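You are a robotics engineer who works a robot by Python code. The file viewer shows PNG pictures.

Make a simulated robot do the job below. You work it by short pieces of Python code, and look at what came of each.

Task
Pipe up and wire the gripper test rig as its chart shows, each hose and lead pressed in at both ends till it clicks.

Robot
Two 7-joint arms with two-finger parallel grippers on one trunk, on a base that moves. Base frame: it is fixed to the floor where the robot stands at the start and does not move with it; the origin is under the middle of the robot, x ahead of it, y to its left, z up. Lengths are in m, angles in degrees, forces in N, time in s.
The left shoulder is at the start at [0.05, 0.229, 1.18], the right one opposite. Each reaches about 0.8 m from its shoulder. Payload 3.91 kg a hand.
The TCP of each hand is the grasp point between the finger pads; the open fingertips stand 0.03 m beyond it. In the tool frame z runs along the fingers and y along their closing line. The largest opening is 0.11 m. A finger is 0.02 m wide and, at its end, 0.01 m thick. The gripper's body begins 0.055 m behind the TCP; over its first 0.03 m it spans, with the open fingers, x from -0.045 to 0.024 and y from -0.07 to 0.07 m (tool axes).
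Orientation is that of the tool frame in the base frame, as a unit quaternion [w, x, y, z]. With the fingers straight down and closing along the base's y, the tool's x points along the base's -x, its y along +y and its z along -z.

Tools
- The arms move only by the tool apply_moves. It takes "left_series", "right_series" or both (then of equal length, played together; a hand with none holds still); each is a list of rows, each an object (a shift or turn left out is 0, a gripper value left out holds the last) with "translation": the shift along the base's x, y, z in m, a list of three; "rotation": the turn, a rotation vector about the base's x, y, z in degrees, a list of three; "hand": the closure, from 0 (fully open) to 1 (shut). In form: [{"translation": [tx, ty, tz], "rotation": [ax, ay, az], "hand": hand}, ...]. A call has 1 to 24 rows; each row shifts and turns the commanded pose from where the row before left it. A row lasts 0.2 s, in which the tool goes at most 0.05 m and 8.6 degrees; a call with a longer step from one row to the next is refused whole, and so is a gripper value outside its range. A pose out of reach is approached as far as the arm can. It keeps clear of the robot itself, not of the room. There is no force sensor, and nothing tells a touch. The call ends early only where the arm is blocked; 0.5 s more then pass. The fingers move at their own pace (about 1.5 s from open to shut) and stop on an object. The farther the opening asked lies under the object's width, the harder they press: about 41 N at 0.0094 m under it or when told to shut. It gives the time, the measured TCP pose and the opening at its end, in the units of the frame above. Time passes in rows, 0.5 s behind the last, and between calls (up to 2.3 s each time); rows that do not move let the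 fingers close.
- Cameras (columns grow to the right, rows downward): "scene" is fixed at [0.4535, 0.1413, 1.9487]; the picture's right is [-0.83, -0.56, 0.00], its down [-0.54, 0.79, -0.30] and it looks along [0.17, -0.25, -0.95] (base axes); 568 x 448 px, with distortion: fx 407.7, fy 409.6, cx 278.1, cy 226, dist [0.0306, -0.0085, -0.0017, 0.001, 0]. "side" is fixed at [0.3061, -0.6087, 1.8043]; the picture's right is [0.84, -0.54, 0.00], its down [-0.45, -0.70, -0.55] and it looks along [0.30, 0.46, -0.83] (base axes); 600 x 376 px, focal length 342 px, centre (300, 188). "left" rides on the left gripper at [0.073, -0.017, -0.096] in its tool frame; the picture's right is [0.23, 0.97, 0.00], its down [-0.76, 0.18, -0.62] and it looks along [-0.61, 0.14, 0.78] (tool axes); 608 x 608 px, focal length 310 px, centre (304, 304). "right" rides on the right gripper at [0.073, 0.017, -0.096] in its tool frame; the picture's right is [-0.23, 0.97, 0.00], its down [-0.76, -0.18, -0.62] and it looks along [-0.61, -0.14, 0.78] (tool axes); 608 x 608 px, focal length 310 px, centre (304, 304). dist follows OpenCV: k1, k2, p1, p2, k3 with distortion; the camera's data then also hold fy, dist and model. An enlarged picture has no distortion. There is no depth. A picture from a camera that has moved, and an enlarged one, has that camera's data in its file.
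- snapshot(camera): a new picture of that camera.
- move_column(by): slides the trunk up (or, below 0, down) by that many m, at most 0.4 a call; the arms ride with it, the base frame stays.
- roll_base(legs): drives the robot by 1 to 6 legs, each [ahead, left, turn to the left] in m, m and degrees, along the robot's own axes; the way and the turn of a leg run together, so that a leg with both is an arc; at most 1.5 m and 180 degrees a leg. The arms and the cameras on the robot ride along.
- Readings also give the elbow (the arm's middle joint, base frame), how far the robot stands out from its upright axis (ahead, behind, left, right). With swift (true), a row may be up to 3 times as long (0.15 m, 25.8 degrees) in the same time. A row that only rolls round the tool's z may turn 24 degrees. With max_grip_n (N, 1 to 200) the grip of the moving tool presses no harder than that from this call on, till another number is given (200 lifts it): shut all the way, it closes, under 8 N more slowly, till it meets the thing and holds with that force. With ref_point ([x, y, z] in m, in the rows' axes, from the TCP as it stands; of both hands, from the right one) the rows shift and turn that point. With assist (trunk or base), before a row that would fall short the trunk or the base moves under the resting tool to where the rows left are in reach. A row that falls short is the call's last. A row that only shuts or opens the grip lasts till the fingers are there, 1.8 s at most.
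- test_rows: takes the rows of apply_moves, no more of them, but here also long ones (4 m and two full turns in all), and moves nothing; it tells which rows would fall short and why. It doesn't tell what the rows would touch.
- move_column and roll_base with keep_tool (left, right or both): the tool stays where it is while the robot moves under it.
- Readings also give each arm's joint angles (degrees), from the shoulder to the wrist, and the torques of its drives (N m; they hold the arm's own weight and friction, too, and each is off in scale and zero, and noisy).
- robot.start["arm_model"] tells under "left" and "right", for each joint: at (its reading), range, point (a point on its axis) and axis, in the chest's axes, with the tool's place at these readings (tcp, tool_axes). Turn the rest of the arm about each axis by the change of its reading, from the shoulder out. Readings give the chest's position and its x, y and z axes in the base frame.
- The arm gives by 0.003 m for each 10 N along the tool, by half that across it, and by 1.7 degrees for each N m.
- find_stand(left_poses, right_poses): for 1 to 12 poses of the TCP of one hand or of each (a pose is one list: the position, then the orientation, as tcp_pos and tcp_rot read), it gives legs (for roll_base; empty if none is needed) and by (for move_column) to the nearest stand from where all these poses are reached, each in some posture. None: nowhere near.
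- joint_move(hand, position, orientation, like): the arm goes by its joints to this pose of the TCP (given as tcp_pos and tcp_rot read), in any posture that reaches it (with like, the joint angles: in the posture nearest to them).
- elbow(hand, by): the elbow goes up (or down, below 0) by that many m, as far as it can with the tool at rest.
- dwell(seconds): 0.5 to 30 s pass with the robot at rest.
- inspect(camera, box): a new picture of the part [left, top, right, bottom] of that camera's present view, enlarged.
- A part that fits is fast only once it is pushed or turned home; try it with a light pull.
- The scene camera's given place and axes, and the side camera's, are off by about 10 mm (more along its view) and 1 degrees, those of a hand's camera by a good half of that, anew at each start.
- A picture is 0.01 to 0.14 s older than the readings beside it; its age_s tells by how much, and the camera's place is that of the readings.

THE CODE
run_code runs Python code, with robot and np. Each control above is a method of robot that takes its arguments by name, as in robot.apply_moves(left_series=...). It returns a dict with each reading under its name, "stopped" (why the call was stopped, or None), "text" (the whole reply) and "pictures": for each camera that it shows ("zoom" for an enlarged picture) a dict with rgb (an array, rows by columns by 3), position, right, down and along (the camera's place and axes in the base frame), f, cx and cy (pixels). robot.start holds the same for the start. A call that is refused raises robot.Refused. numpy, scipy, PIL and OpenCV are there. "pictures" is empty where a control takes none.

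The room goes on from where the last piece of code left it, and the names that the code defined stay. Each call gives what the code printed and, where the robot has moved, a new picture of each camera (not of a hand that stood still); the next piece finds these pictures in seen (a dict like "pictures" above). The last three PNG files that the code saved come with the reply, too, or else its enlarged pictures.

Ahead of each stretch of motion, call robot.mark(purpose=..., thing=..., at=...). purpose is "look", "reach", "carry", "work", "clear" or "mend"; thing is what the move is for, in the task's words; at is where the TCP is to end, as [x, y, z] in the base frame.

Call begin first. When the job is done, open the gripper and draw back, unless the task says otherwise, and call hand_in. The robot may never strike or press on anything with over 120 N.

Request:
begin()

```text
The code runs in /workdir/runs/start0.
t: 0.0
left_tcp_pos: [0.4175, 0.0101, 1.2348]
left_tcp_rot: [0.0, 0.0, 1.0, 0.001]
left_gripper_width: 0.11
left_joint angles: [120.8, 12.9, -85.9, 80.3, -61.4, 104.8, -107.6]
left_joint torques: [13.38, 2.09, 8.41, -3.34, -0.05, 0.04, -0.07]
left_elbow: [0.3122, 0.2789, 1.3353]
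right_tcp_pos: [0.2984, -0.3773, 1.1865]
right_tcp_rot: [0.0, 0.0, 1.0, -0.001]
right_gripper_width: 0.1099
right_joint angles: [-1.8, 102.5, 34.8, 117.7, -61.9, 111.7, -142.7]
right_joint torques: [3.84, 8.0, 3.48, -1.85, 0.04, 0.01, 0.01]
right_elbow: [0.071, -0.5288, 1.2575]
trunk travel left (down, up): [-0.4, 0.103]
robot x, y, heading: [-0.001, -0.0011, -0.0]
stands out: [0.461, 0.295, 0.339, 0.597]
chest position: [-0.0001, -0.0007, 1.1793]
chest axes: [[1.0, 0.0, 0.0], [0.0, 1.0, 0.0], [0.0, 0.0, 1.0]]
at 0 s; pictures: scene, right, left, side
```

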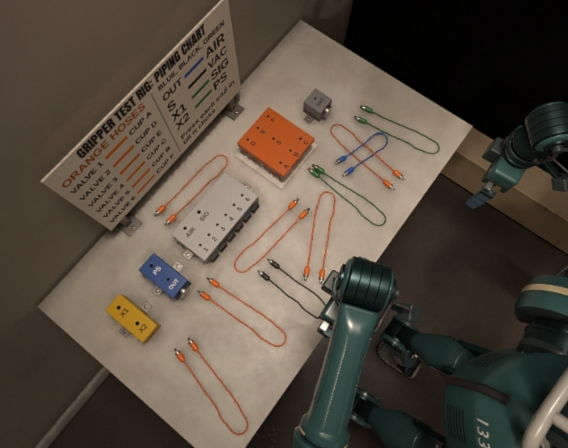

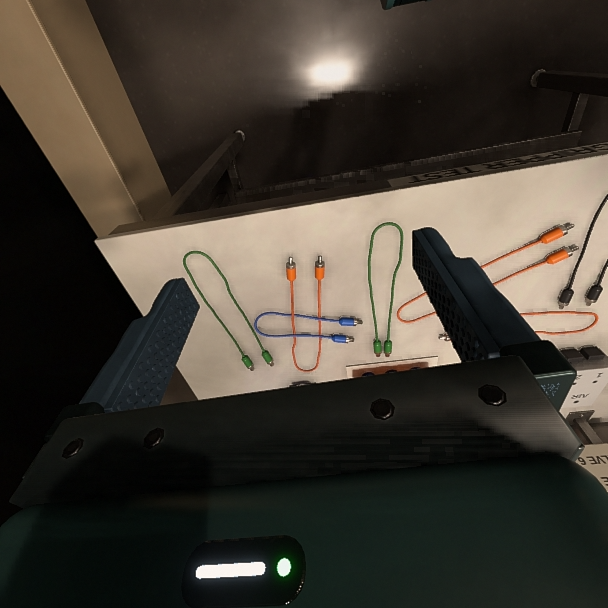

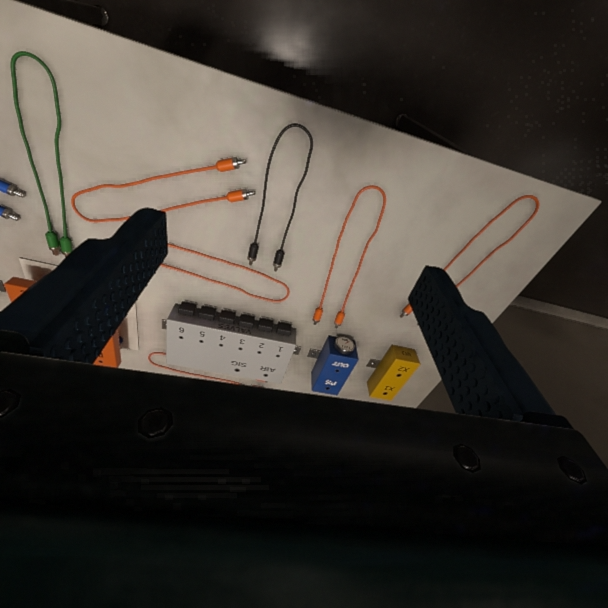

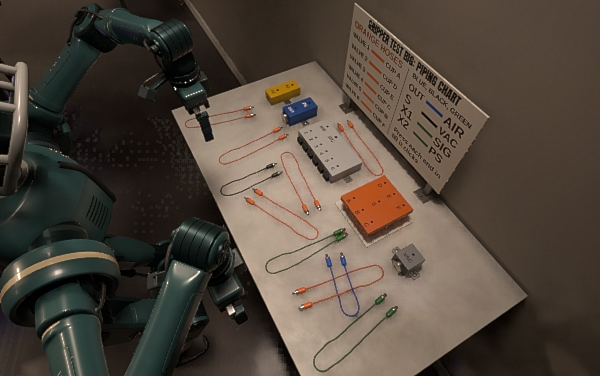

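```python
import pickle, cv2
from PIL import Image
print(robot.start.keys())
for k,v in robot.start['pictures'].items():
    print(k,{a:(b if a!='rgb' else b.shape) for a,b in v.items()})
print(robot.start['arm_model'])
def save(p,name): Image.fromarray(p['rgb']).save(name)
r=robot.inspect(camera='scene',box=[30,0,260,230]); z=r['pictures']['zoom']; print({a:(b if a!='rgb' else b.shape) for a,b in z.items()}); save(z,'a.png')
r=robot.inspect(camera='side',box=[330,0,510,200]); save(r['pictures']['zoom'],'b.png')
r=robot.inspect(camera='scene',box=[220,70,360,210]); save(r['pictures']['zoom'],'c.png')
```

```text
dict_keys(['stopped', 'text', 't', 'left_tcp_pos', 'left_tcp_rot', 'left_gripper_width', 'left_joint angles', 'left_joint torques', 'left_elbow', 'right_tcp_pos', 'right_tcp_rot', 'right_gripper_width', 'right_joint angles', 'right_joint torques', 'right_elbow', 'trunk travel left (down, up)', 'robot x, y, heading', 'stands out', 'chest position', 'chest axes', 'pictures', 'arm_model'])
scene {'position': array([0.4535, 0.1413, 1.9487]), 'right': array([-0.8265, -0.5629,  0.    ]), 'down': array([-0.5374,  0.789 , -0.2978]), 'along': array([ 0.1676, -0.2461, -0.9546]), 'f': 407.7, 'cx': 278.1, 'cy': 226.0, 'fy': 409.6, 'dist': array([ 0.0306, -0.0085, -0.0017,  0.001 ,  0.    ]), 'model': 'radial', 'age_s': 0.117, 'rgb': (448, 568, 3)}
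right {'position': array([ 0.2257, -0.36  ,  1.2826]), 'right': array([ 0.2283,  0.9735, -0.0025]), 'down': array([ 0.7626, -0.1772,  0.6221]), 'along': array([ 0.6052, -0.144 , -0.7829]), 'f': 309.9, 'cx': 304.0, 'cy': 304.0, 'age_s': 0.047, 'rgb': (608, 608, 3)}
left {'position': array([ 0.3438, -0.0067,  1.3305]), 'right': array([-2.278e-01,  9.737e-01,  6.000e-04]), 'down': array([0.7613, 0.1777, 0.6236]), 'along': array([ 0.6071,  0.1424, -0.7817]), 'f': 309.9, 'cx': 304.0, 'cy': 304.0, 'age_s': 0.026, 'rgb': (608, 608, 3)}
side {'position': array([ 0.3061, -0.6087,  1.8043]), 'right': array([ 0.8416, -0.5401,  0.    ]), 'down': array([-0.4509, -0.7025, -0.5506]), 'along': array([ 0.2974,  0.4634, -0.8348]), 'f': 342.5, 'cx': 300.0, 'cy': 188.0, 'age_s': 0.111, 'rgb': (376, 600, 3)}
{'left': {'at': [120.84, 12.88, -85.94, 80.34, -61.36, 104.83, -107.61], 'range': [[-66.0, 170.0], [-23.0, 147.0], [-147.0, 147.0], [2.0, 144.0], [-164.0, 164.0], [-115.0, 115.0], [-172.0, 172.0]], 'point': [[0.05, 0.1646, 0.0], [0.05, 0.229, 0.0], [0.1278, 0.2497, 0.0465], [0.3126, 0.2787, 0.1584], [0.3567, 0.1979, 0.1923], [0.4164, 0.01, 0.2445], [0.4164, 0.0099, 0.1895]], 'axis': [[0.0, -1.0, 0.0], [-0.5126, 0.0, 0.8586], [-0.837, -0.2229, -0.4997], [0.5248, -0.0691, -0.8484], [-0.2929, 0.9212, -0.2562], [0.953, 0.303, 0.0], [-0.0001, 0.0002, 1.0]], 'slides': [False, False, False, False, False, False, False], 'tcp': [0.4164, 0.0099, 0.0545], 'tool_axes': [[-1.0, -0.0005, -0.0001], [-0.0005, 1.0, -0.0002], [0.0001, -0.0002, -1.0]]}, 'right': {'at': [-1.81, 102.54, 34.75, 117.75, -61.92, 111.7, -142.69], 'range': [[-66.0, 170.0], [-23.0, 147.0], [-147.0, 147.0], [2.0, 144.0], [-164.0, 164.0], [-115.0, 115.0], [-172.0, 172.0]], 'point': [[0.05, -0.1646, 0.0], [0.05, -0.229, 0.0], [0.0506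, -0.3198, 0.0202], [0.0689, -0.5291, 0.0779], [0.1478, -0.4911, 0.122], [0.2986, -0.3761, 0.1971], [0.2985, -0.3762, 0.1421]], 'axis': [[0.0, -1.0, 0.0], [-0.9995, 0.0, 0.0315], [0.0068, -0.9762, 0.2169], [-0.5444, 0.1783, 0.8196], [0.7391, 0.5639, 0.3683], [-0.6061, 0.7954, -0.0014], [-0.0004, -0.0021, -1.0]], 'slides': [False, False, False, False, False, False, False], 'tcp': [0.2985, -0.3765, 0.0071], 'tool_axes': [[-1.0, 0.0, 0.0004], [0.0, 1.0, -0.0021], [-0.0004, -0.0021, -1.0]]}}
{'position': array([0.4535, 0.1413, 1.9487]), 'right': array([-0.8265, -0.5629,  0.    ]), 'down': array([-0.5374,  0.789 , -0.2978]), 'along': array([ 0.1676, -0.2461, -0.9546]), 'f': 803.4, 'cx': 544.2, 'cy': 438.3, 'age_s': 0.117, 'rgb': (447, 568, 3)}
at 0 s; pictures: a.png, b.png, c.png
```

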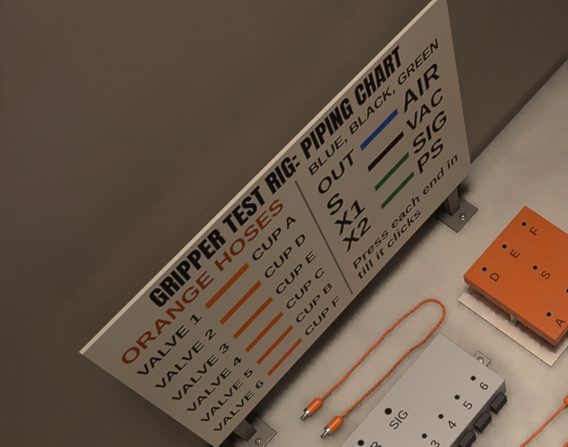

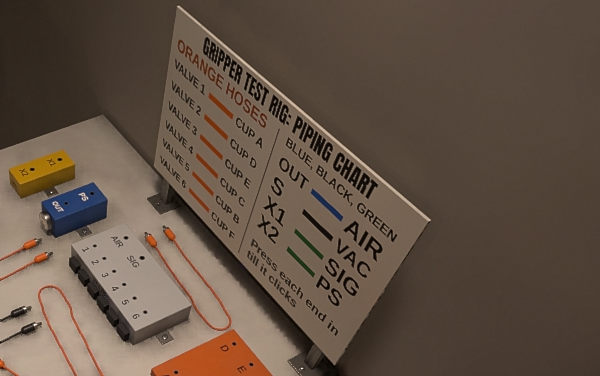

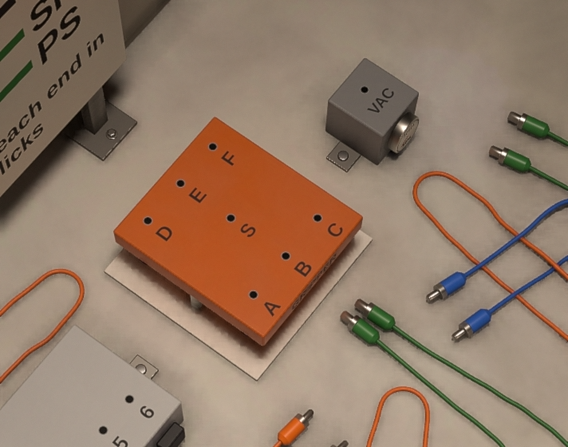

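```python
r=robot.inspect(camera='scene',box=[60,90,190,230]); save(r['pictures']['zoom'],'a.png')
r=robot.inspect(camera='scene',box=[160,160,280,280]); save(r['pictures']['zoom'],'b.png')
r=robot.inspect(camera='scene',box=[90,240,230,380]); save(r['pictures']['zoom'],'c.png')
```

```text
at 0 s; pictures: a.png, b.png, c.png
```

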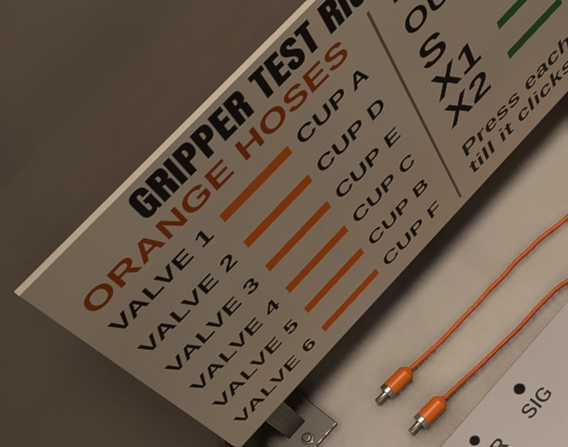

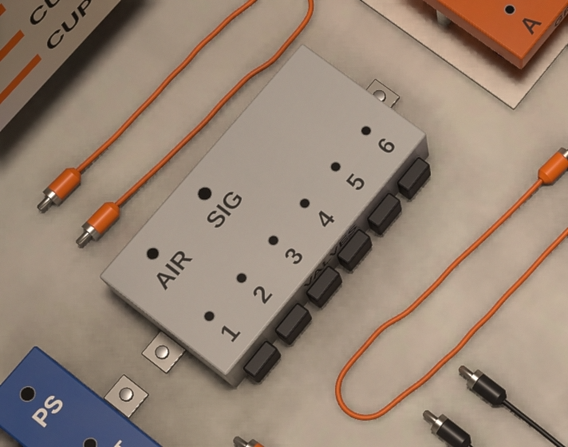

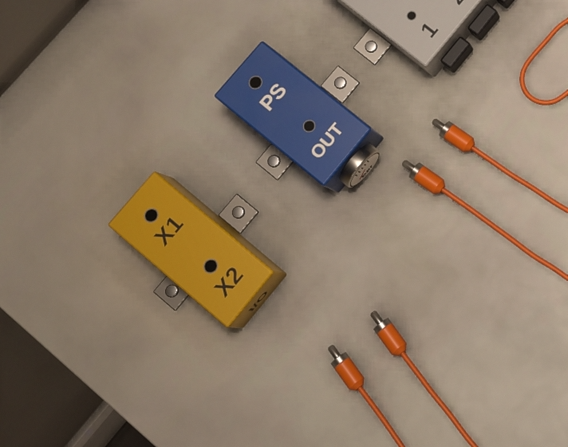

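```python
r=robot.inspect(camera='right',box=[230,240,390,400]); save(r['pictures']['zoom'],'a.png')
r=robot.inspect(camera='left',box=[190,130,340,290]); save(r['pictures']['zoom'],'b.png')
r=robot.inspect(camera='left',box=[150,260,430,420]); save(r['pictures']['zoom'],'c.png')
```

```text
at 0 s; pictures: a.png, b.png, c.png
```

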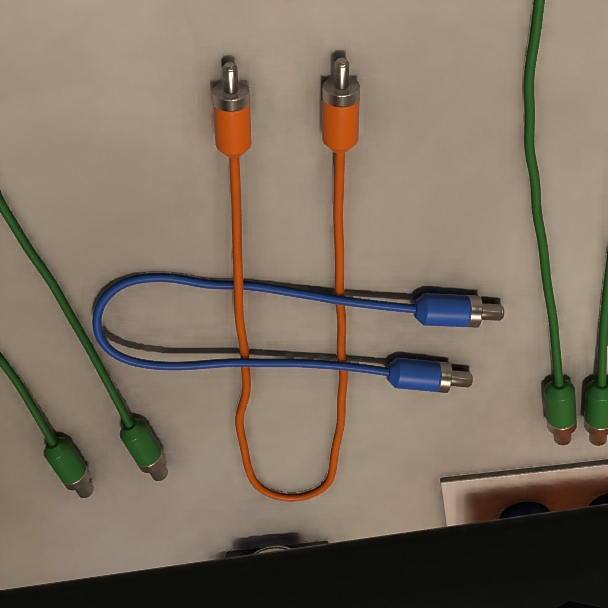

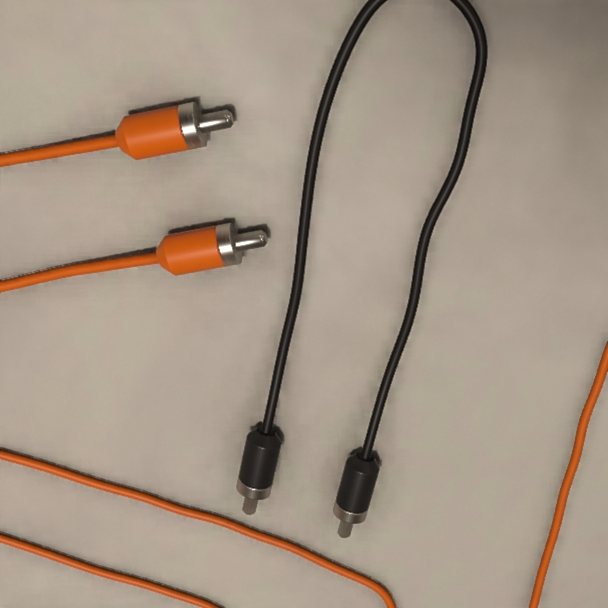

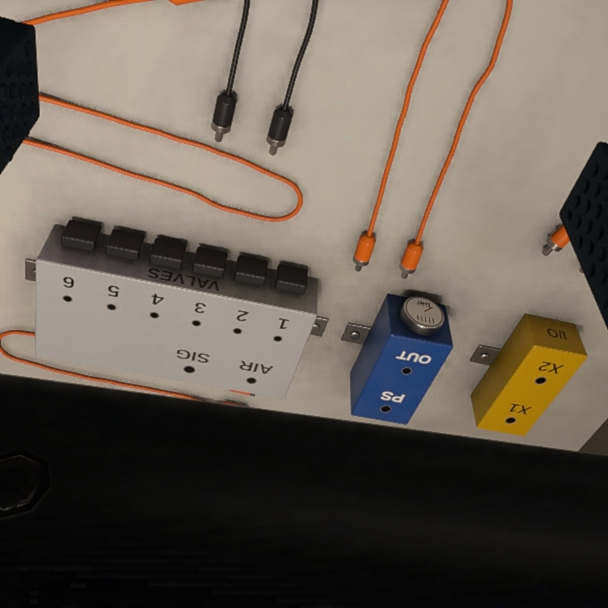

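```python
import time
def cam(p): 
    return dict(C=np.array(p['position'],float),R=np.array([p['right'],p['down'],p['along']],float),f=float(p['f']),cx=float(p['cx']),cy=float(p['cy']))
def mosaic(camera,box,S=4.0):
    # pinhole mosaic with scale S relative to the base picture
    base=robot.start['pictures'][camera]; H,W=base['rgb'].shape[:2]
    f0,cx0,cy0=base['f'],base['cx'],base['cy']
    l,t,r_,b=box
    tw,th=W/S,H/S
    out=np.zeros((int((b-t)*S),int((r_-l)*S),3),np.uint8); wt=np.zeros(out.shape[:2],np.float32)
    F=f0*S; CX=(cx0-l)*S; CY=(cy0-t)*S
    nx=max(1,int(np.ceil(((r_-l)-tw)/(tw*0.85)))+1); ny=max(1,int(np.ceil(((b-t)-th)/(th*0.85)))+1)
    for y in np.linspace(t,max(t,b-th),ny):
        for x in np.linspace(l,max(l,r_-tw),nx):
            z=robot.inspect(camera=camera,box=[int(round(x)),int(round(y)),min(W,int(round(x+tw))),min(H,int(round(y+th)))])['pictures']['zoom']
            s=F/z['f']; M=np.array([[s,0,CX-s*z['cx']],[0,s,CY-s*z['cy']]])
            # pixel centre convention: coordinates from the edge
            M[:,2]+=0.5*s-0.5
            h,w=z['rgb'].shape[:2]
            im=cv2.warpAffine(z['rgb'],M,out.shape[1::-1],flags=cv2.INTER_CUBIC)
            yy,xx=np.mgrid[0:h,0:w]; d=np.minimum(np.minimum(xx,w-1-xx),np.minimum(yy,h-1-yy)).astype(np.float32)
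            dd=cv2.warpAffine(d,M,out.shape[1::-1])
            m=dd>wt; out[m]=im[m]; wt[m]=dd[m]
    c=cam(z); c.update(f=F,cx=CX,cy=CY,rgb=out); return c
t0=time.time()
M={}
M['scene']=mosaic('scene',[30,10,480,448],4.0); print(time.time()-t0)
Image.fromarray(M['scene']['rgb']).save('a.png')
```

```text
16.930283546447754
at 0 s; pictures: a.png
```

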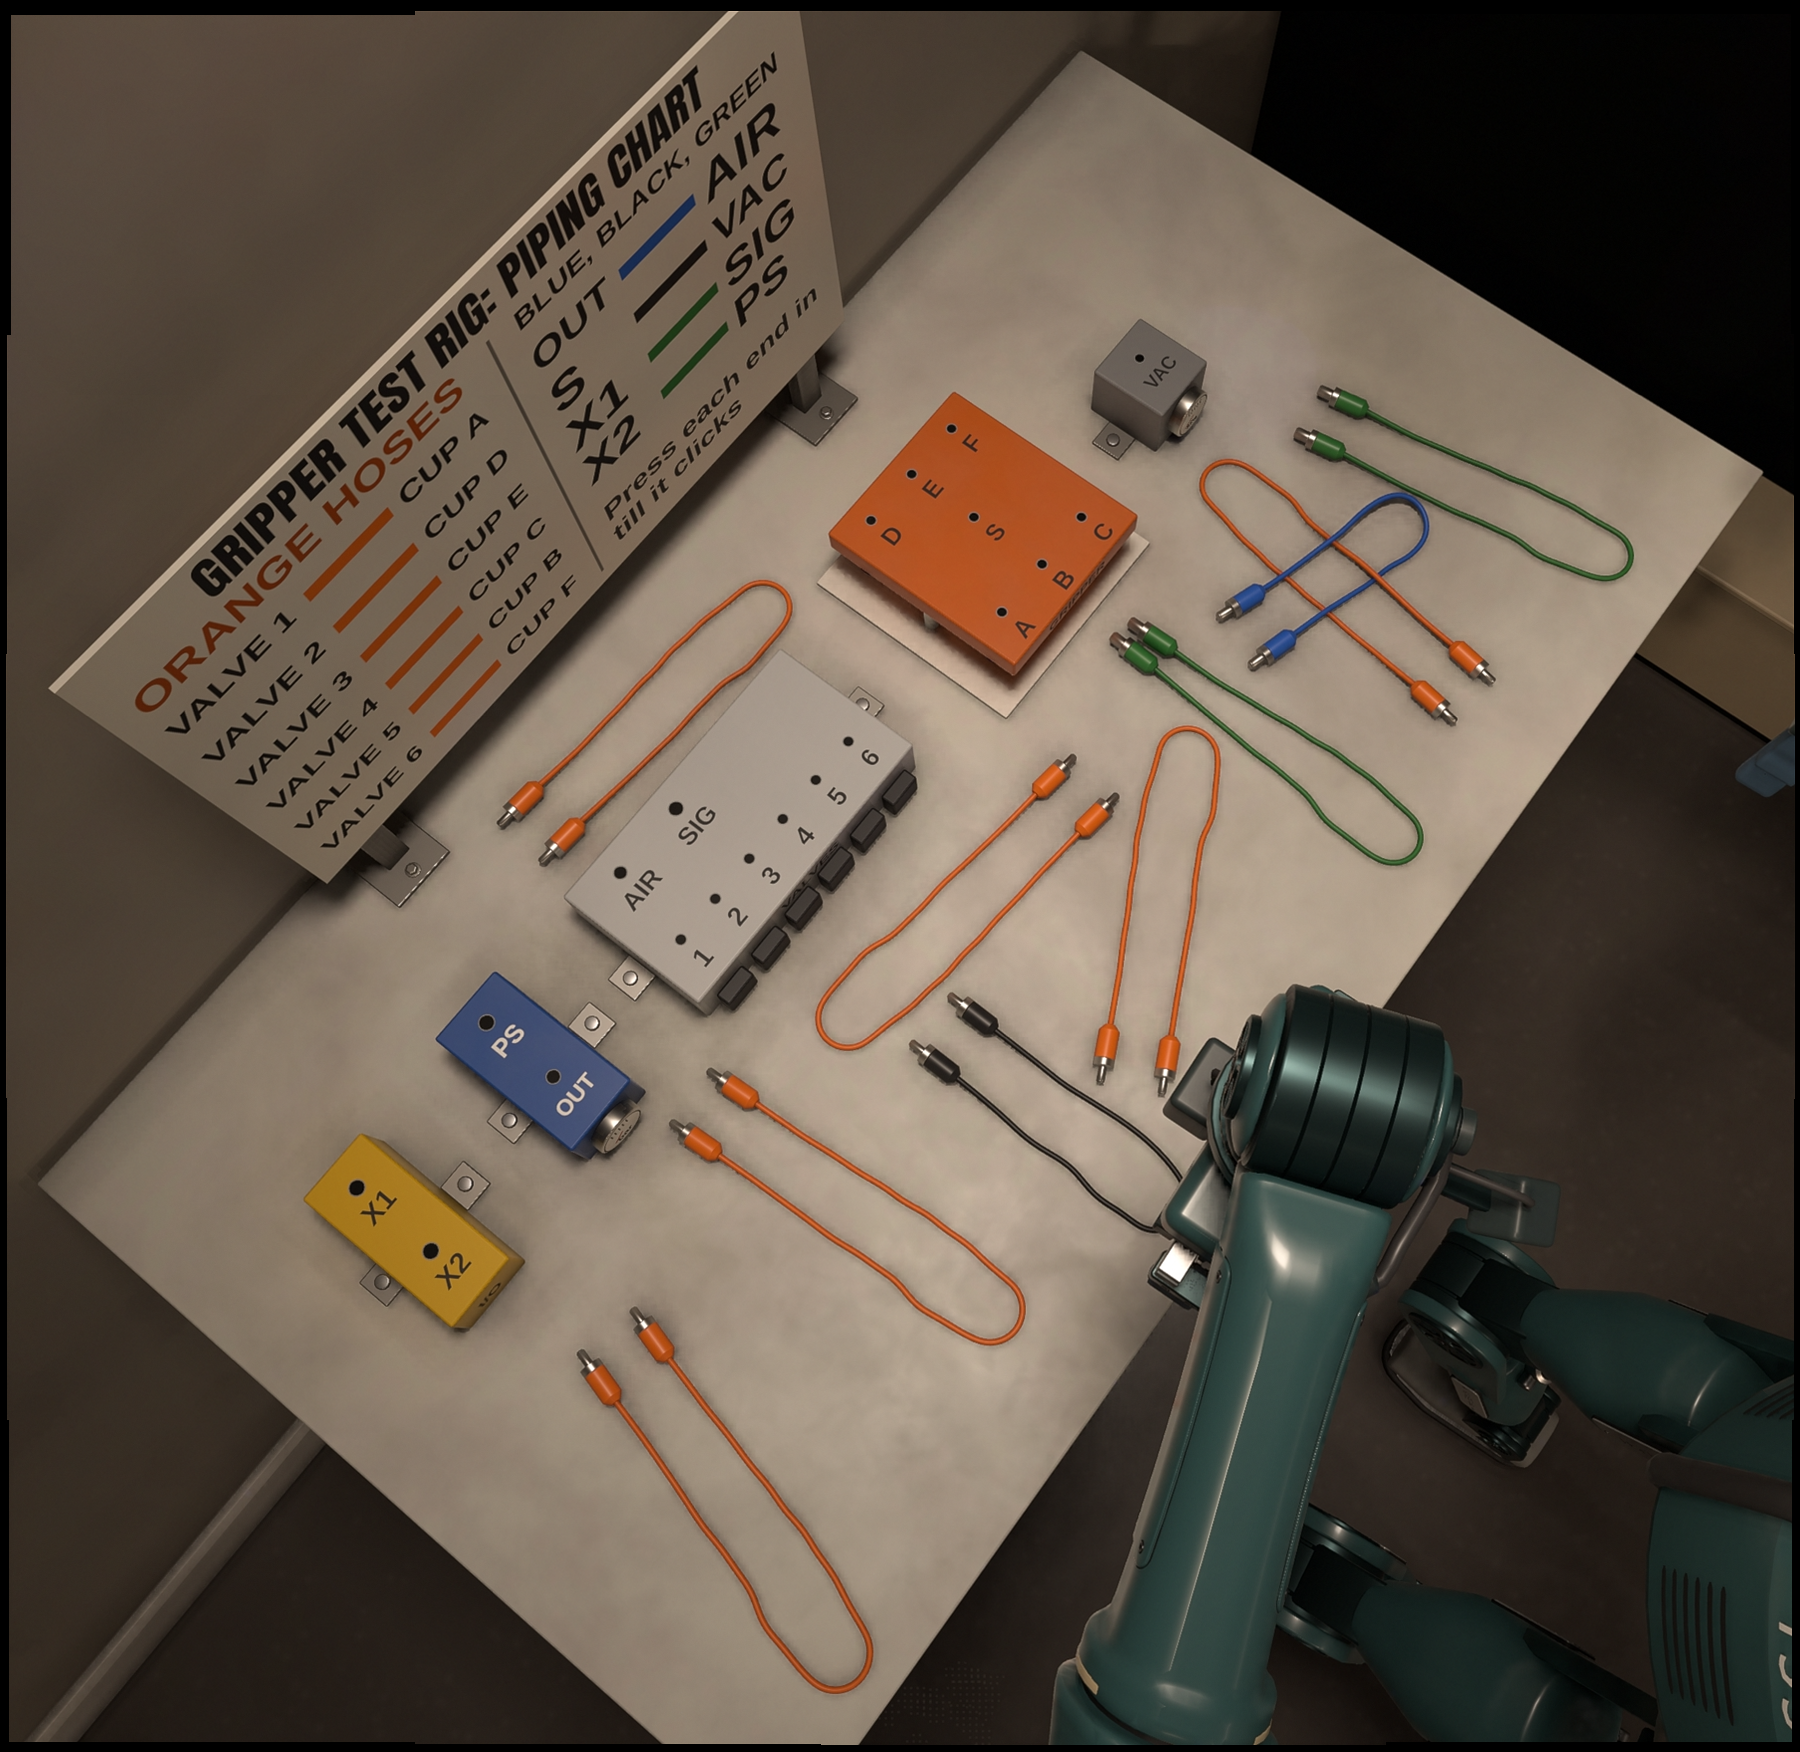

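```python
t0=time.time()
M['side']=mosaic('side',[160,50,540,376],5.0); print(time.time()-t0)
Image.fromarray(M['side']['rgb']).save('a.png')
M['left']=mosaic('left',[0,0,608,430],3.0); print(time.time()-t0)
Image.fromarray(M['left']['rgb']).save('b.png')
M['right']=mosaic('right',[80,130,608,440],3.5); print(time.time()-t0)
Image.fromarray(M['right']['rgb']).save('c.png')
```

```text
13.440386056900024
26.071091413497925
34.74250316619873
at 0 s; pictures: a.png, b.png, c.png
```

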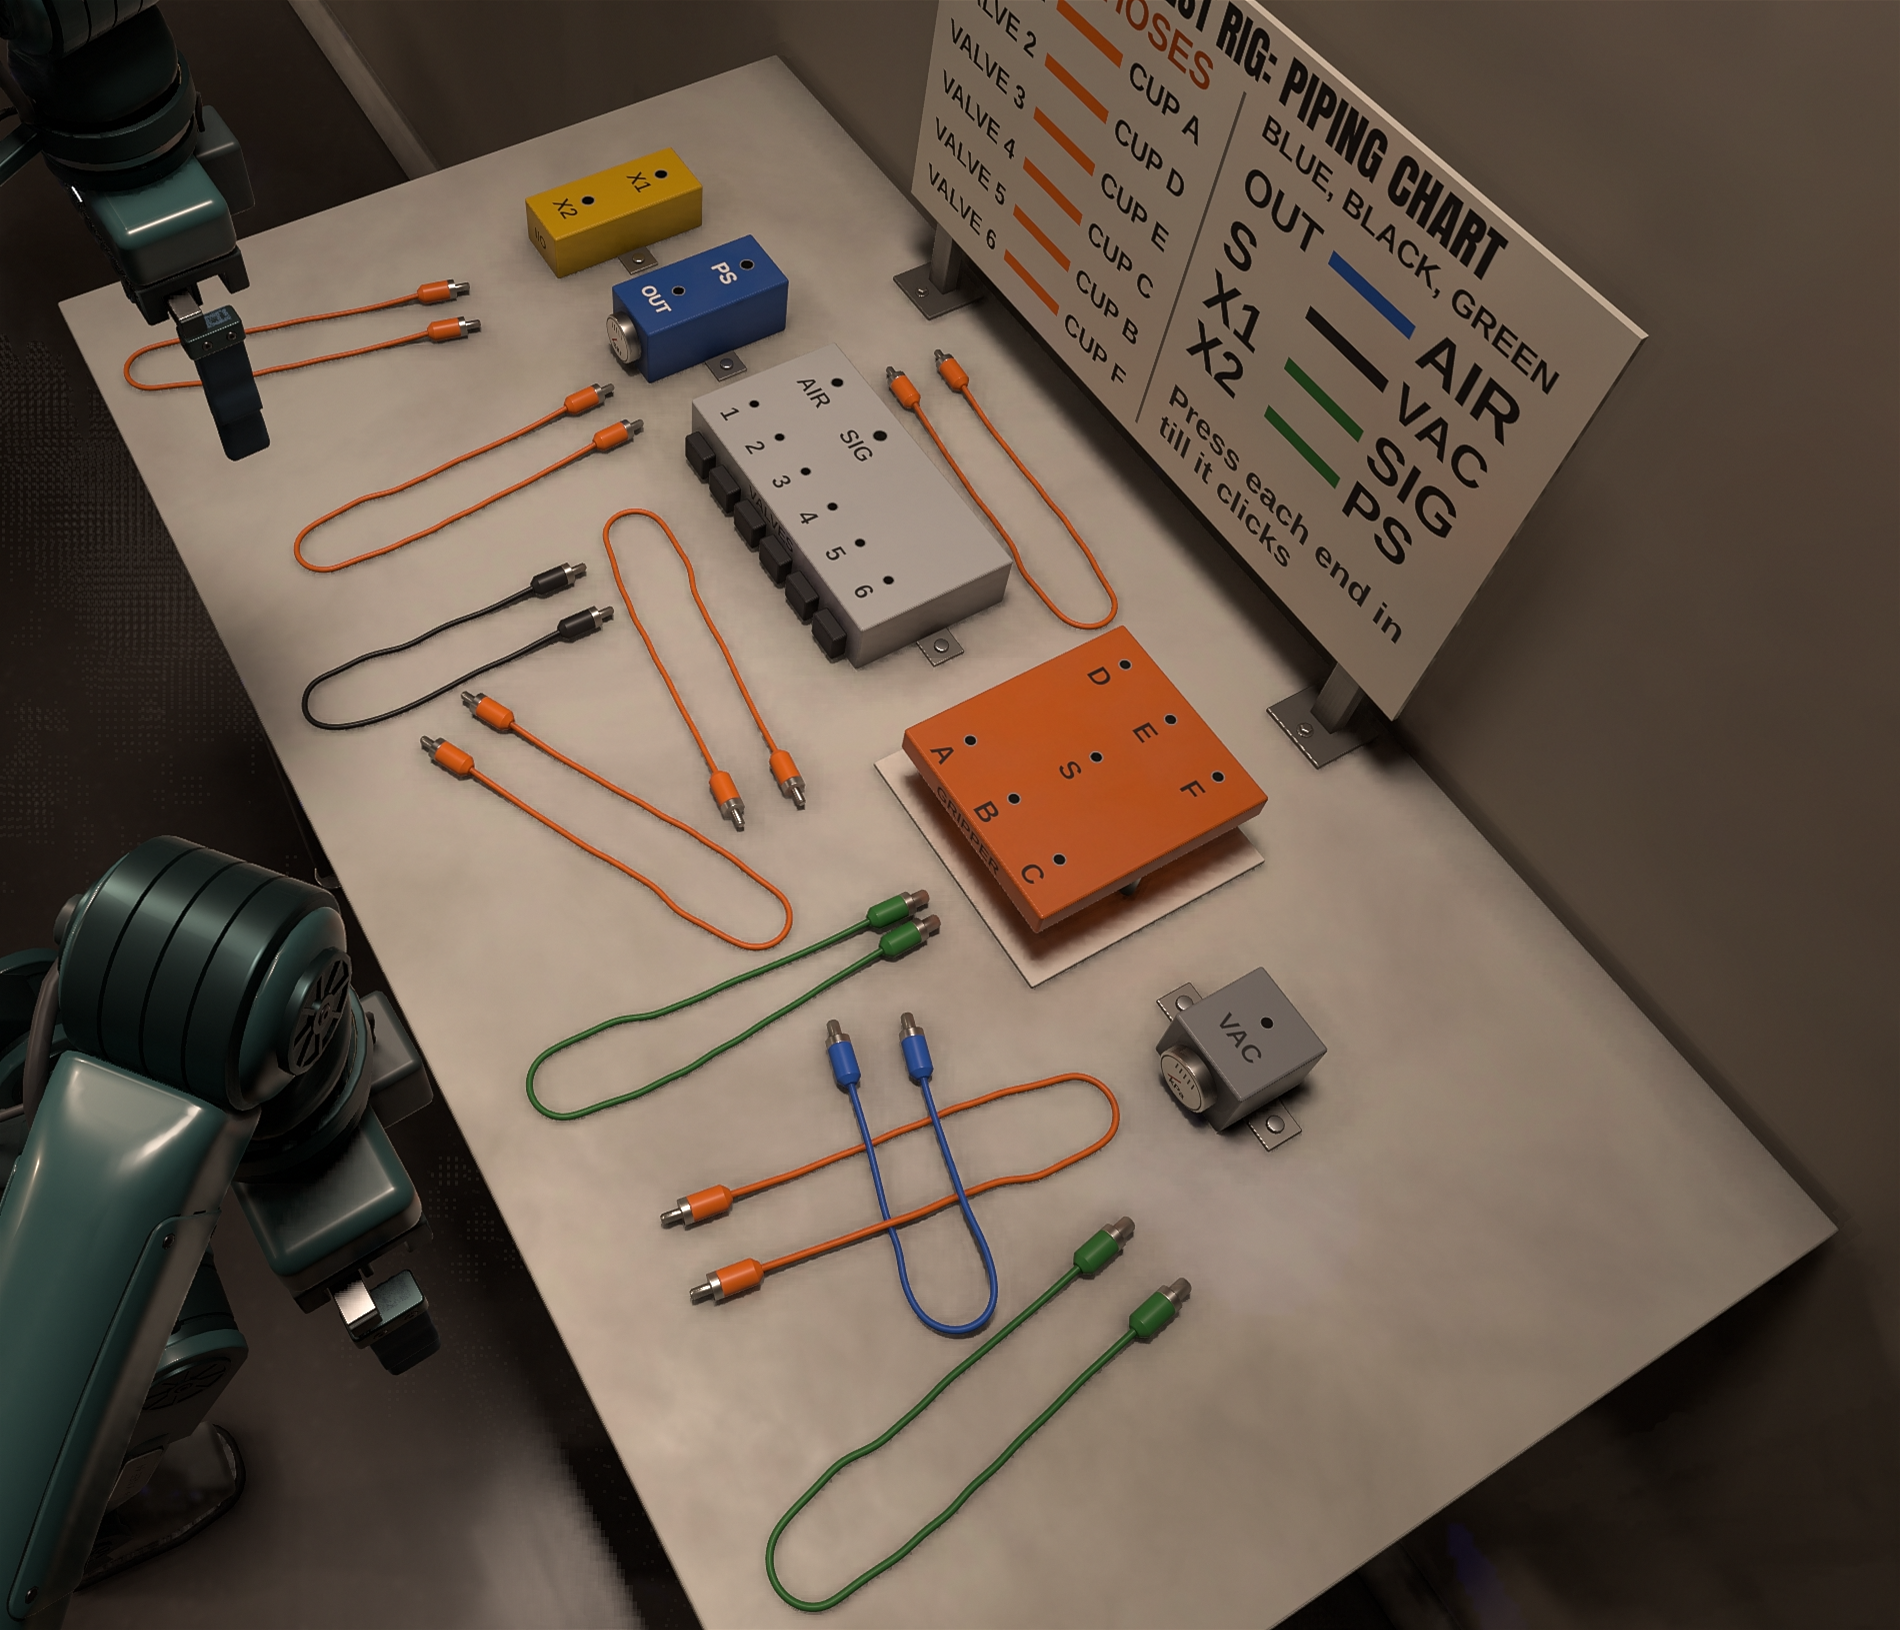

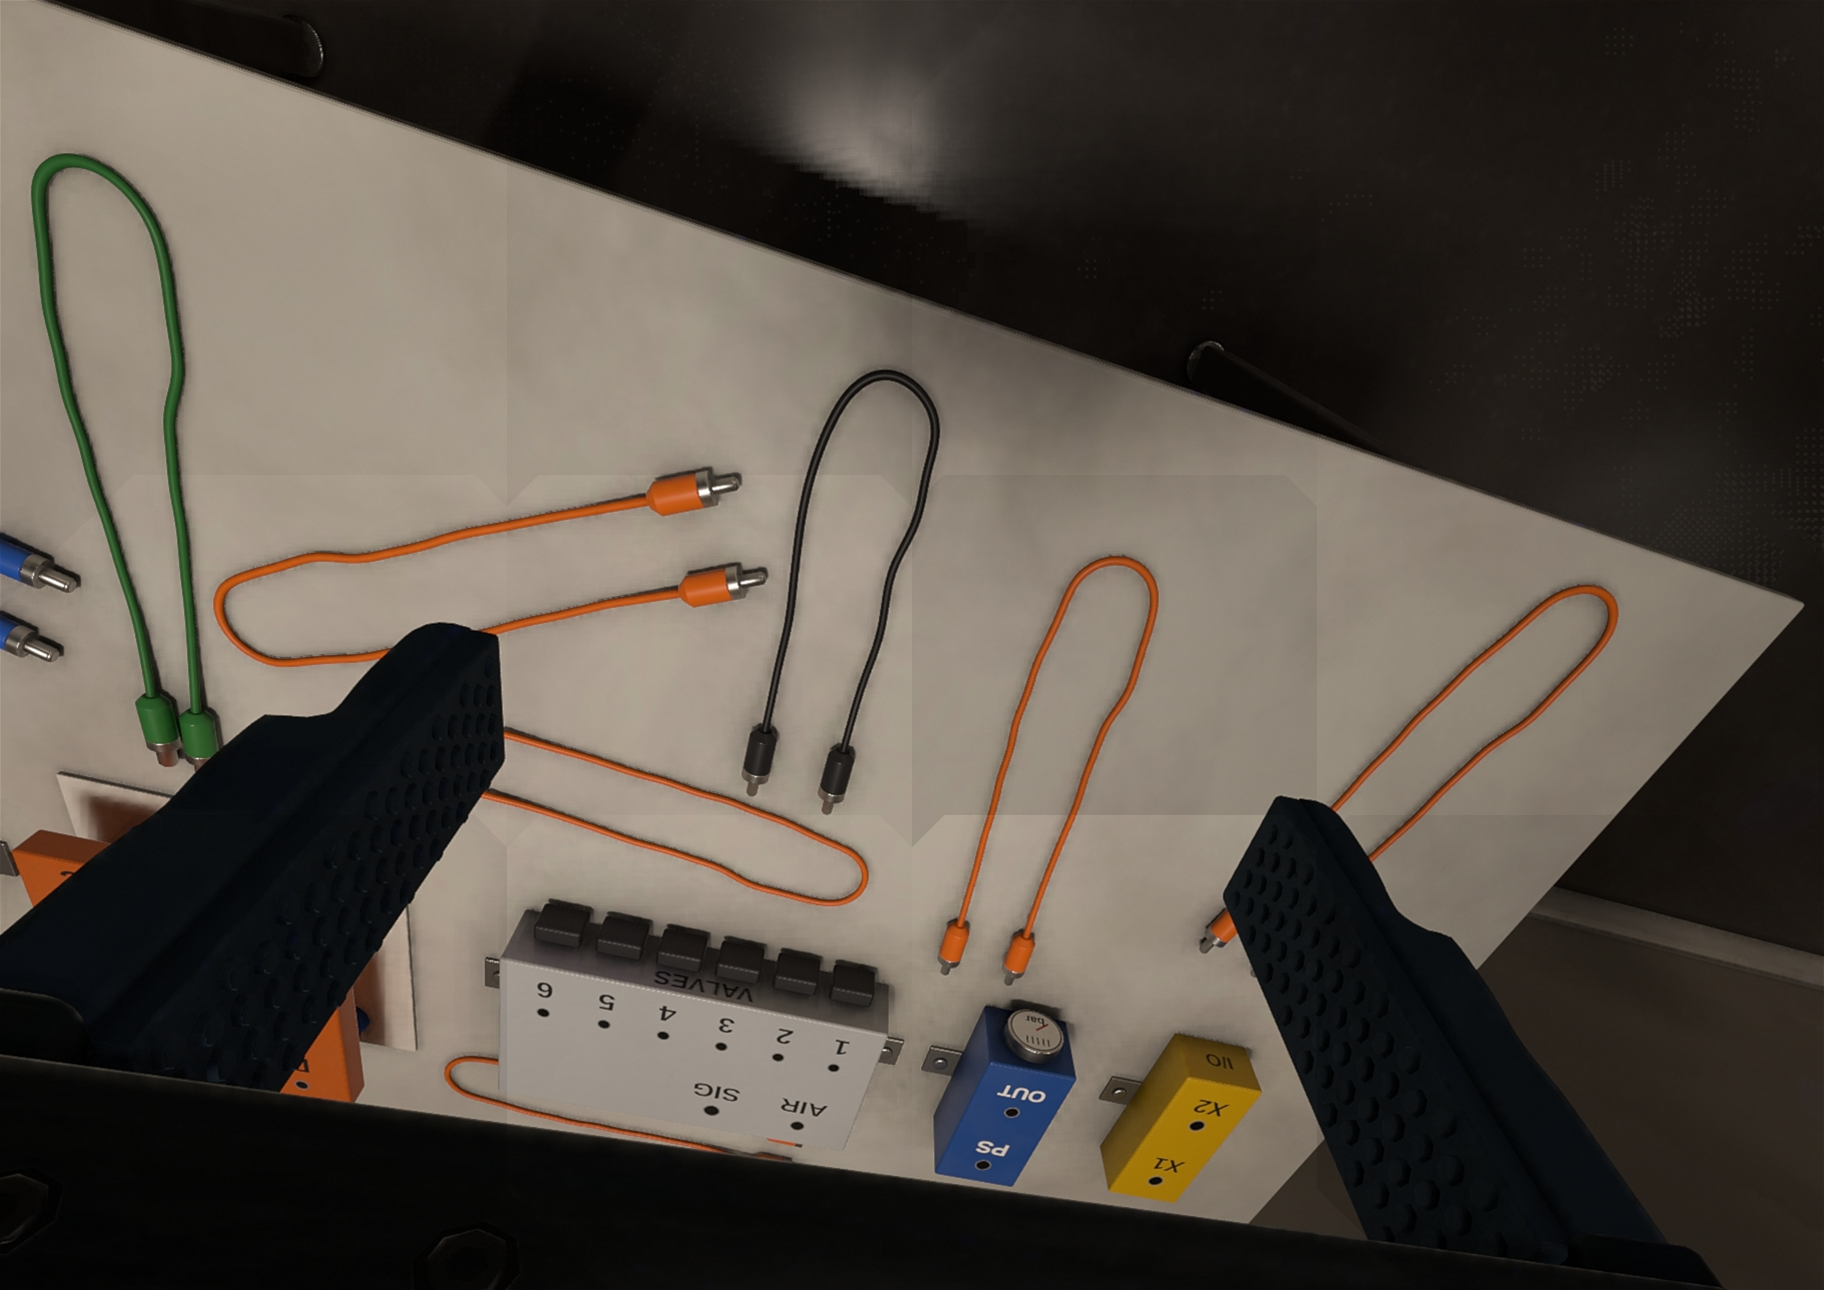

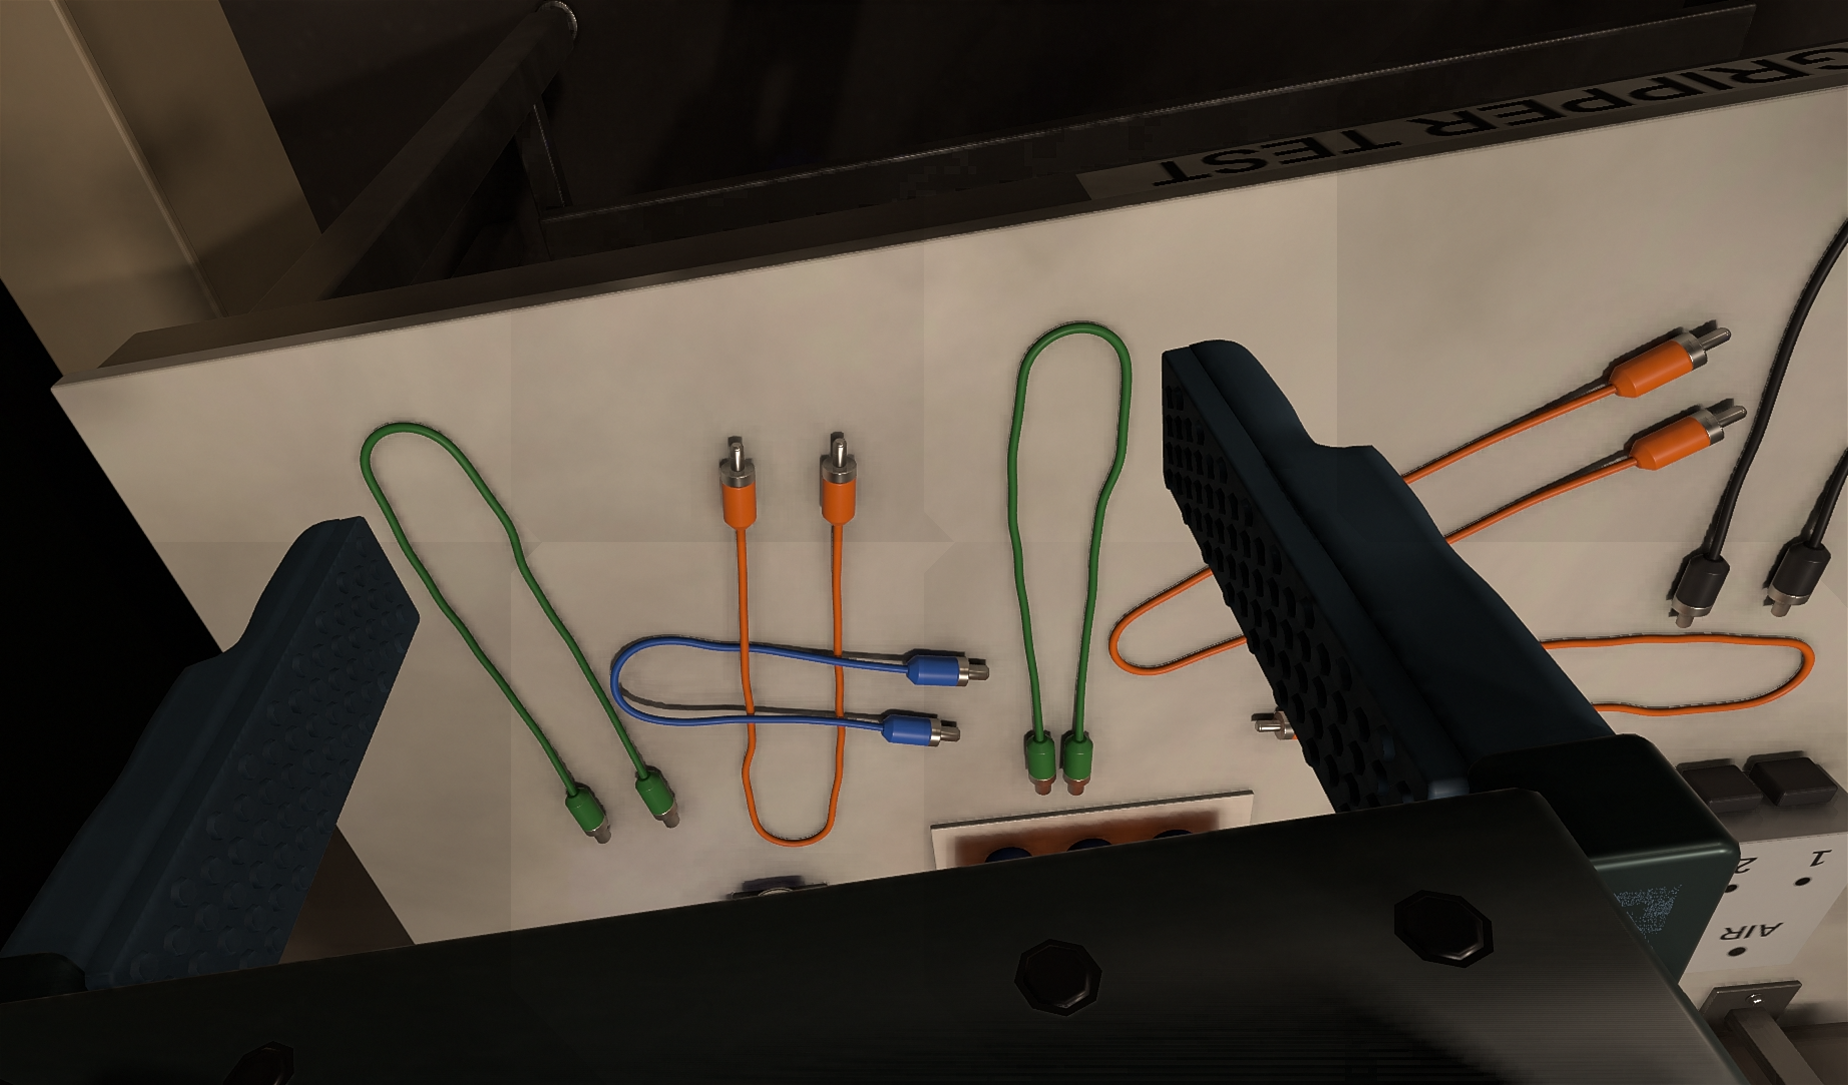

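```python
from scipy.spatial.transform import Rotation as Rot
from scipy.optimize import least_squares
np.set_printoptions(precision=4,suppress=True,linewidth=160)
PO={'scene':{'1':(681,939),'2':(715,898),'3':(749,858),'4':(783,819),'5':(816,780),'6':(848,741),'AIR':(620,872),'SIG':(676,808),'PS':(486,1022),'OUT':(553,1076),'X1':(357,1187),'X2':(431,1251),'A':(1002,611),'B':(1042,564),'C':(1081,517),'D':(871,520),'E':(911,474),'F':(951,428),'S':(974,517),'VAC':(1139,358)},
'side':{'1':(754,404),'2':(779,437),'3':(806,471),'4':(832,506),'5':(860,542),'6':(888,580),'AIR':(837,382),'SIG':(880,436),'PS':(747,264),'OUT':(678,290),'X1':(661,174),'X2':(588,200),'A':(970,740),'B':(1014,799),'C':(1059,860),'D':(1125,664),'E':(1170,719),'F':(1218,776),'S':(1096,757),'VAC':(1267,1022)},
'left':{'1':(833,1067),'2':(778,1057),'3':(721,1046),'4':(663,1035),'5':(604,1024),'6':(543,1012),'AIR':(797,1125),'SIG':(711,1110),'OUT':(1012,1112),'PS':(983,1165),'X2':(1197,1126),'X1':(1155,1181),'D':(302,1085)},
'right':{'1':(1803,881),'AIR':(1737,951)}}
PL={'scene':dict(O1a=(601,1383),O1b=(654,1340),O2a=(700,1142),O2b=(738,1090),Ka=(939,1062),Kb=(978,1016),O3a=(1106,1042),O3b=(1168,1054),O4a=(1052,780),O4b=(1094,818),O5a=(524,800),O5b=(566,837),G1a=(1139,656),G1b=(1157,639),Ba=(1247,600),Bb=(1278,646),O6a=(1429,697),O6b=(1468,659),G2a=(1325,446),G2b=(1349,404)),
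'side':dict(O1a=(434,292),O1b=(445,329),O2a=(584,401),O2b=(612,437),Ka=(551,581),Kb=(578,624),O3a=(494,713),O3b=(452,758),O4a=(786,768),O4b=(725,790),O5a=(953,374),O5b=(904,391),G1a=(888,912),G1b=(900,937),Ba=(916,1058),Bb=(843,1064),O6a=(711,1201),O6b=(741,1277),G2a=(1096,1253),G2b=(1152,1315)),
'left':dict(O2a=(1020,952),O2b=(954,943),Ka=(837,768),Kb=(760,749),O3a=(706,587),O3b=(673,495),G1a=(198,733),G1b=(156,718)),
'right':dict(O3a=(1670,442),O3b=(1651,369),Ka=(1800,570),Kb=(1702,582),G1a=(1077,756),G1b=(1040,756),Ba=(908,730),Bb=(933,670),O6a=(839,500),O6b=(739,505),G2a=(656,792),G2b=(585,807))}
CO={'scene':dict(cFL=(38,1184),cFR=(1081,51),cNR=(1763,471)),'side':dict(cFL=(776,56),cNL=(59,302),cFR=(1838,1231)),'left':dict(cNL=(1804,604)),'right':dict(cNR=(52,389))}
def blob(rgb,uv,r=12):
    u,v=int(round(uv[0])),int(round(uv[1])); w=rgb[v-r:v+r+1,u-r:u+r+1].astype(float).max(2)
    lo=np.percentile(w[r-2:r+3,r-2:r+3],50); hi=np.median(np.r_[w[0],w[-1],w[:,0],w[:,-1]])
    m=(w<lo+0.5*(hi-lo)).astype(np.uint8); n,lab=cv2.connectedComponents(m); m=(lab==lab[r,r]).astype(np.uint8)
    md=cv2.dilate(m,np.ones((3,3),np.uint8)); wt=np.clip((hi-w)/(hi-lo),0,1)*md
    yy,xx=np.mgrid[-r:r+1,-r:r+1]
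    return np.array([u+(wt*xx).sum()/wt.sum()+0.5,v+(wt*yy).sum()/wt.sum()+0.5]),wt.sum()
def proj(c,X):
    q=(np.asarray(X)-c['C'])@c['R'].T
    return np.stack([c['cx']+c['f']*q[...,0]/q[...,2],c['cy']+c['f']*q[...,1]/q[...,2]],-1)
def ray(c,uv):
    d=np.array([(uv[0]-c['cx'])/c['f'],(uv[1]-c['cy'])/c['f'],1])@c['R']; return d/np.linalg.norm(d)
def onz(c,uv,z):
    d=ray(c,uv); return c['C']+d*(z-c['C'][2])/d[2]
def tri(lst):
    A=np.zeros((3,3));b=np.zeros(3)
    for c,uv in lst:
        d=ray(c,uv); P=np.eye(3)-np.outer(d,d); A+=P; b+=P@c['C']
    return np.linalg.solve(A,b)
def orth(R):
    U,_,Vt=np.linalg.svd(R); return U@Vt
for k in M: M[k]['R']=orth(M[k]['R'])
obs=[]
for k in M:
    for n,uv in PO[k].items():
        p,a=blob(M[k]['rgb'],uv); obs.append((k,n,p,0.3))
        if np.linalg.norm(p-uv)>1.8: print('far',k,n,p,uv)
    for n,uv in PL[k].items(): obs.append((k,n,np.array(uv)+0.5,1.5))
    for n,uv in CO[k].items(): obs.append((k,n,np.array(uv)+0.5,1.5))
names=sorted({o[1] for o in obs}); cams=list(M)
X0={n:tri([(M[k],p) for k,m,p,s in obs if m==n]) for n in names}
def adj(c,p): 
    d=dict(c); d['C']=c['C']+p[:3]; d['R']=c['R']@Rot.from_rotvec(p[3:6]).as_matrix().T; return d
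sig={'scene':(0.01,1.0),'side':(0.01,1.0),'left':(0.004,0.5),'right':(0.004,0.5)}
def res(x):
    cs={k:adj(M[k],x[6*i:6*i+6]) for i,k in enumerate(cams)}
    X={n:x[24+3*i:27+3*i] for i,n in enumerate(names)}
    r=[(proj(cs[k],X[n])-p)/s for k,n,p,s in obs]
    for i,k in enumerate(cams): r+= [x[6*i:6*i+3]/sig[k][0],x[6*i+3:6*i+6]/np.radians(sig[k][1])]
    for grp,s in ((list(PL['scene']),0.0007),(['1','2','3','4','5','6','AIR','SIG'],0.0001),(list('ABCDEFS'),0.0001),(['cFL','cFR','cNL','cNR'],0.001)):
        z=np.array([X[n][2] for n in grp]); r.append((z-z.mean())/s)
    return np.concatenate(r)
s=least_squares(res,np.r_[np.zeros(24),np.concatenate([X0[n] for n in names])],loss='soft_l1')
print(s.cost,len(s.fun))
for i,k in enumerate(cams): print(k,s.x[6*i:6*i+3],np.degrees(s.x[6*i+3:6*i+6]))
X={n:s.x[24+3*i:27+3*i] for i,n in enumerate(names)}
MC={k:adj(M[k],s.x[6*i:6*i+6]) for i,k in enumerate(cams)}
for n in names: print(n,X[n],[ (k,np.round(proj(MC[k],X[n])-p,1).tolist()) for k,m,p,_ in obs if m==n and np.abs(proj(MC[k],X[n])-p).max()>0.8])
```

```text
39.42516782445985 309
scene [ 0.0075 -0.0082  0.0027] [0.6941 0.2595 0.3117]
side [ 0.0015 -0.0003  0.0026] [-0.4507 -0.5256  0.7908]
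left [ 0.0028 -0.0014 -0.007 ] [ 0.0483 -0.2094 -0.1297]
right [-0.0069  0.0029  0.0035] [-0.0366 -0.4196  0.4577]
1 [0.7677 0.0415 0.9482] []
2 [0.766  0.0078 0.9482] []
3 [ 0.7642 -0.0259  0.9482] []
4 [ 0.7625 -0.0596  0.9482] []
5 [ 0.7607 -0.0933  0.9482] []
6 [ 0.759  -0.127   0.9482] []
A [ 0.7245 -0.255   0.963 ] []
AIR [0.8267 0.0285 0.9482] []
B [ 0.7222 -0.2991  0.963 ] []
Ba [ 0.6022 -0.3818  0.9096] [('scene', [0.7, -1.4]), ('side', [0.3, -1.0]), ('right', [0.2, -1.0])]
Bb [ 0.5658 -0.3641  0.9097] [('scene', [0.7, -1.2]), ('right', [1.0, -0.8])]
C [ 0.7199 -0.3433  0.963 ] []
D [ 0.8356 -0.2607  0.963 ] []
E [ 0.8333 -0.3049  0.963 ] []
F [ 0.831 -0.349  0.963] []
G1a [ 0.64   -0.3021  0.9096] [('scene', [1.3, 0.9])]
G1b [ 0.6359 -0.32    0.9097] [('scene', [2.3, 1.3]), ('side', [0.8, 2.9]), ('left', [0.5, 0.9])]
G2a [ 0.6196 -0.5163  0.9094] [('scene', [1.2, 0.1]), ('side', [0.0, -1.6])]
G2b [ 0.6235 -0.5559  0.9093] [('scene', [0.8, -0.2]), ('right', [0.0, 1.1])]
Ka [0.5905 0.0092 0.9095] [('scene', [1.5, 3.1]), ('left', [-0.8, 4.0])]
Kb [ 0.588  -0.0303  0.9096] [('scene', [0.5, 1.3]), ('left', [-0.6, 3.6])]
O1a [0.648  0.2861 0.9096] [('scene', [0.9, 0.8]), ('side', [1.8, -0.7])]
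O1b [0.6371 0.2479 0.9097] [('side', [1.3, -0.3])]
O2a [0.6874 0.1361 0.9093] [('side', [-0.8, -1.0]), ('left', [-1.7, 1.2])]
O2b [0.6878 0.0962 0.9097] [('side', [0.2, -1.0]), ('left', [-0.9, -0.5])]
O3a [ 0.51   -0.0633  0.9098] [('scene', [1.1, 1.3]), ('side', [0.3, 1.1]), ('left', [1.6, -0.2]), ('right', [-0.4, 1.9])]
O3b [ 0.4735 -0.0794  0.9101] [('side', [1.8, 1.2]), ('left', [3.8, -1.3]), ('right', [-0.3, 1.2])]
O4a [ 0.6416 -0.1913  0.9099] [('scene', [-3.1, -0.2]), ('side', [-0.7, 2.2])]
O4b [ 0.6021 -0.1851  0.91  ] [('scene', [-1.6, 0.5]), ('side', [-0.1, 2.0])]
O5a [0.9257 0.021  0.9096] []
O5b [0.8859 0.0255 0.9096] []
O6a [ 0.4633 -0.3895  0.9099] [('scene', [-3.6, -2.7]), ('side', [-0.9, 0.3])]
O6b [ 0.4561 -0.4304  0.9099] [('scene', [-3.7, -4.4]), ('right', [-0.4, -1.7])]
OUT [0.7776 0.1554 0.9532] []
PS [0.8331 0.1525 0.9532] []
S [ 0.7798 -0.3021  0.963 ] []
SIG [ 0.8238 -0.026   0.9482] []
VAC [ 0.7579 -0.4749  0.953 ] []
X1 [0.8365 0.2766 0.9433] []
X2 [0.775  0.2798 0.9433] []
cFL [1.0207 0.3958 0.9013] []
cFR [ 0.9632 -0.7137  0.9014] []
cNL [0.4078 0.4282 0.9014] [('side', [-1.0, 0.4])]
cNR [ 0.3505 -0.6817  0.9015] []
at 0 s; pictures: none, as the robot has not moved
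```

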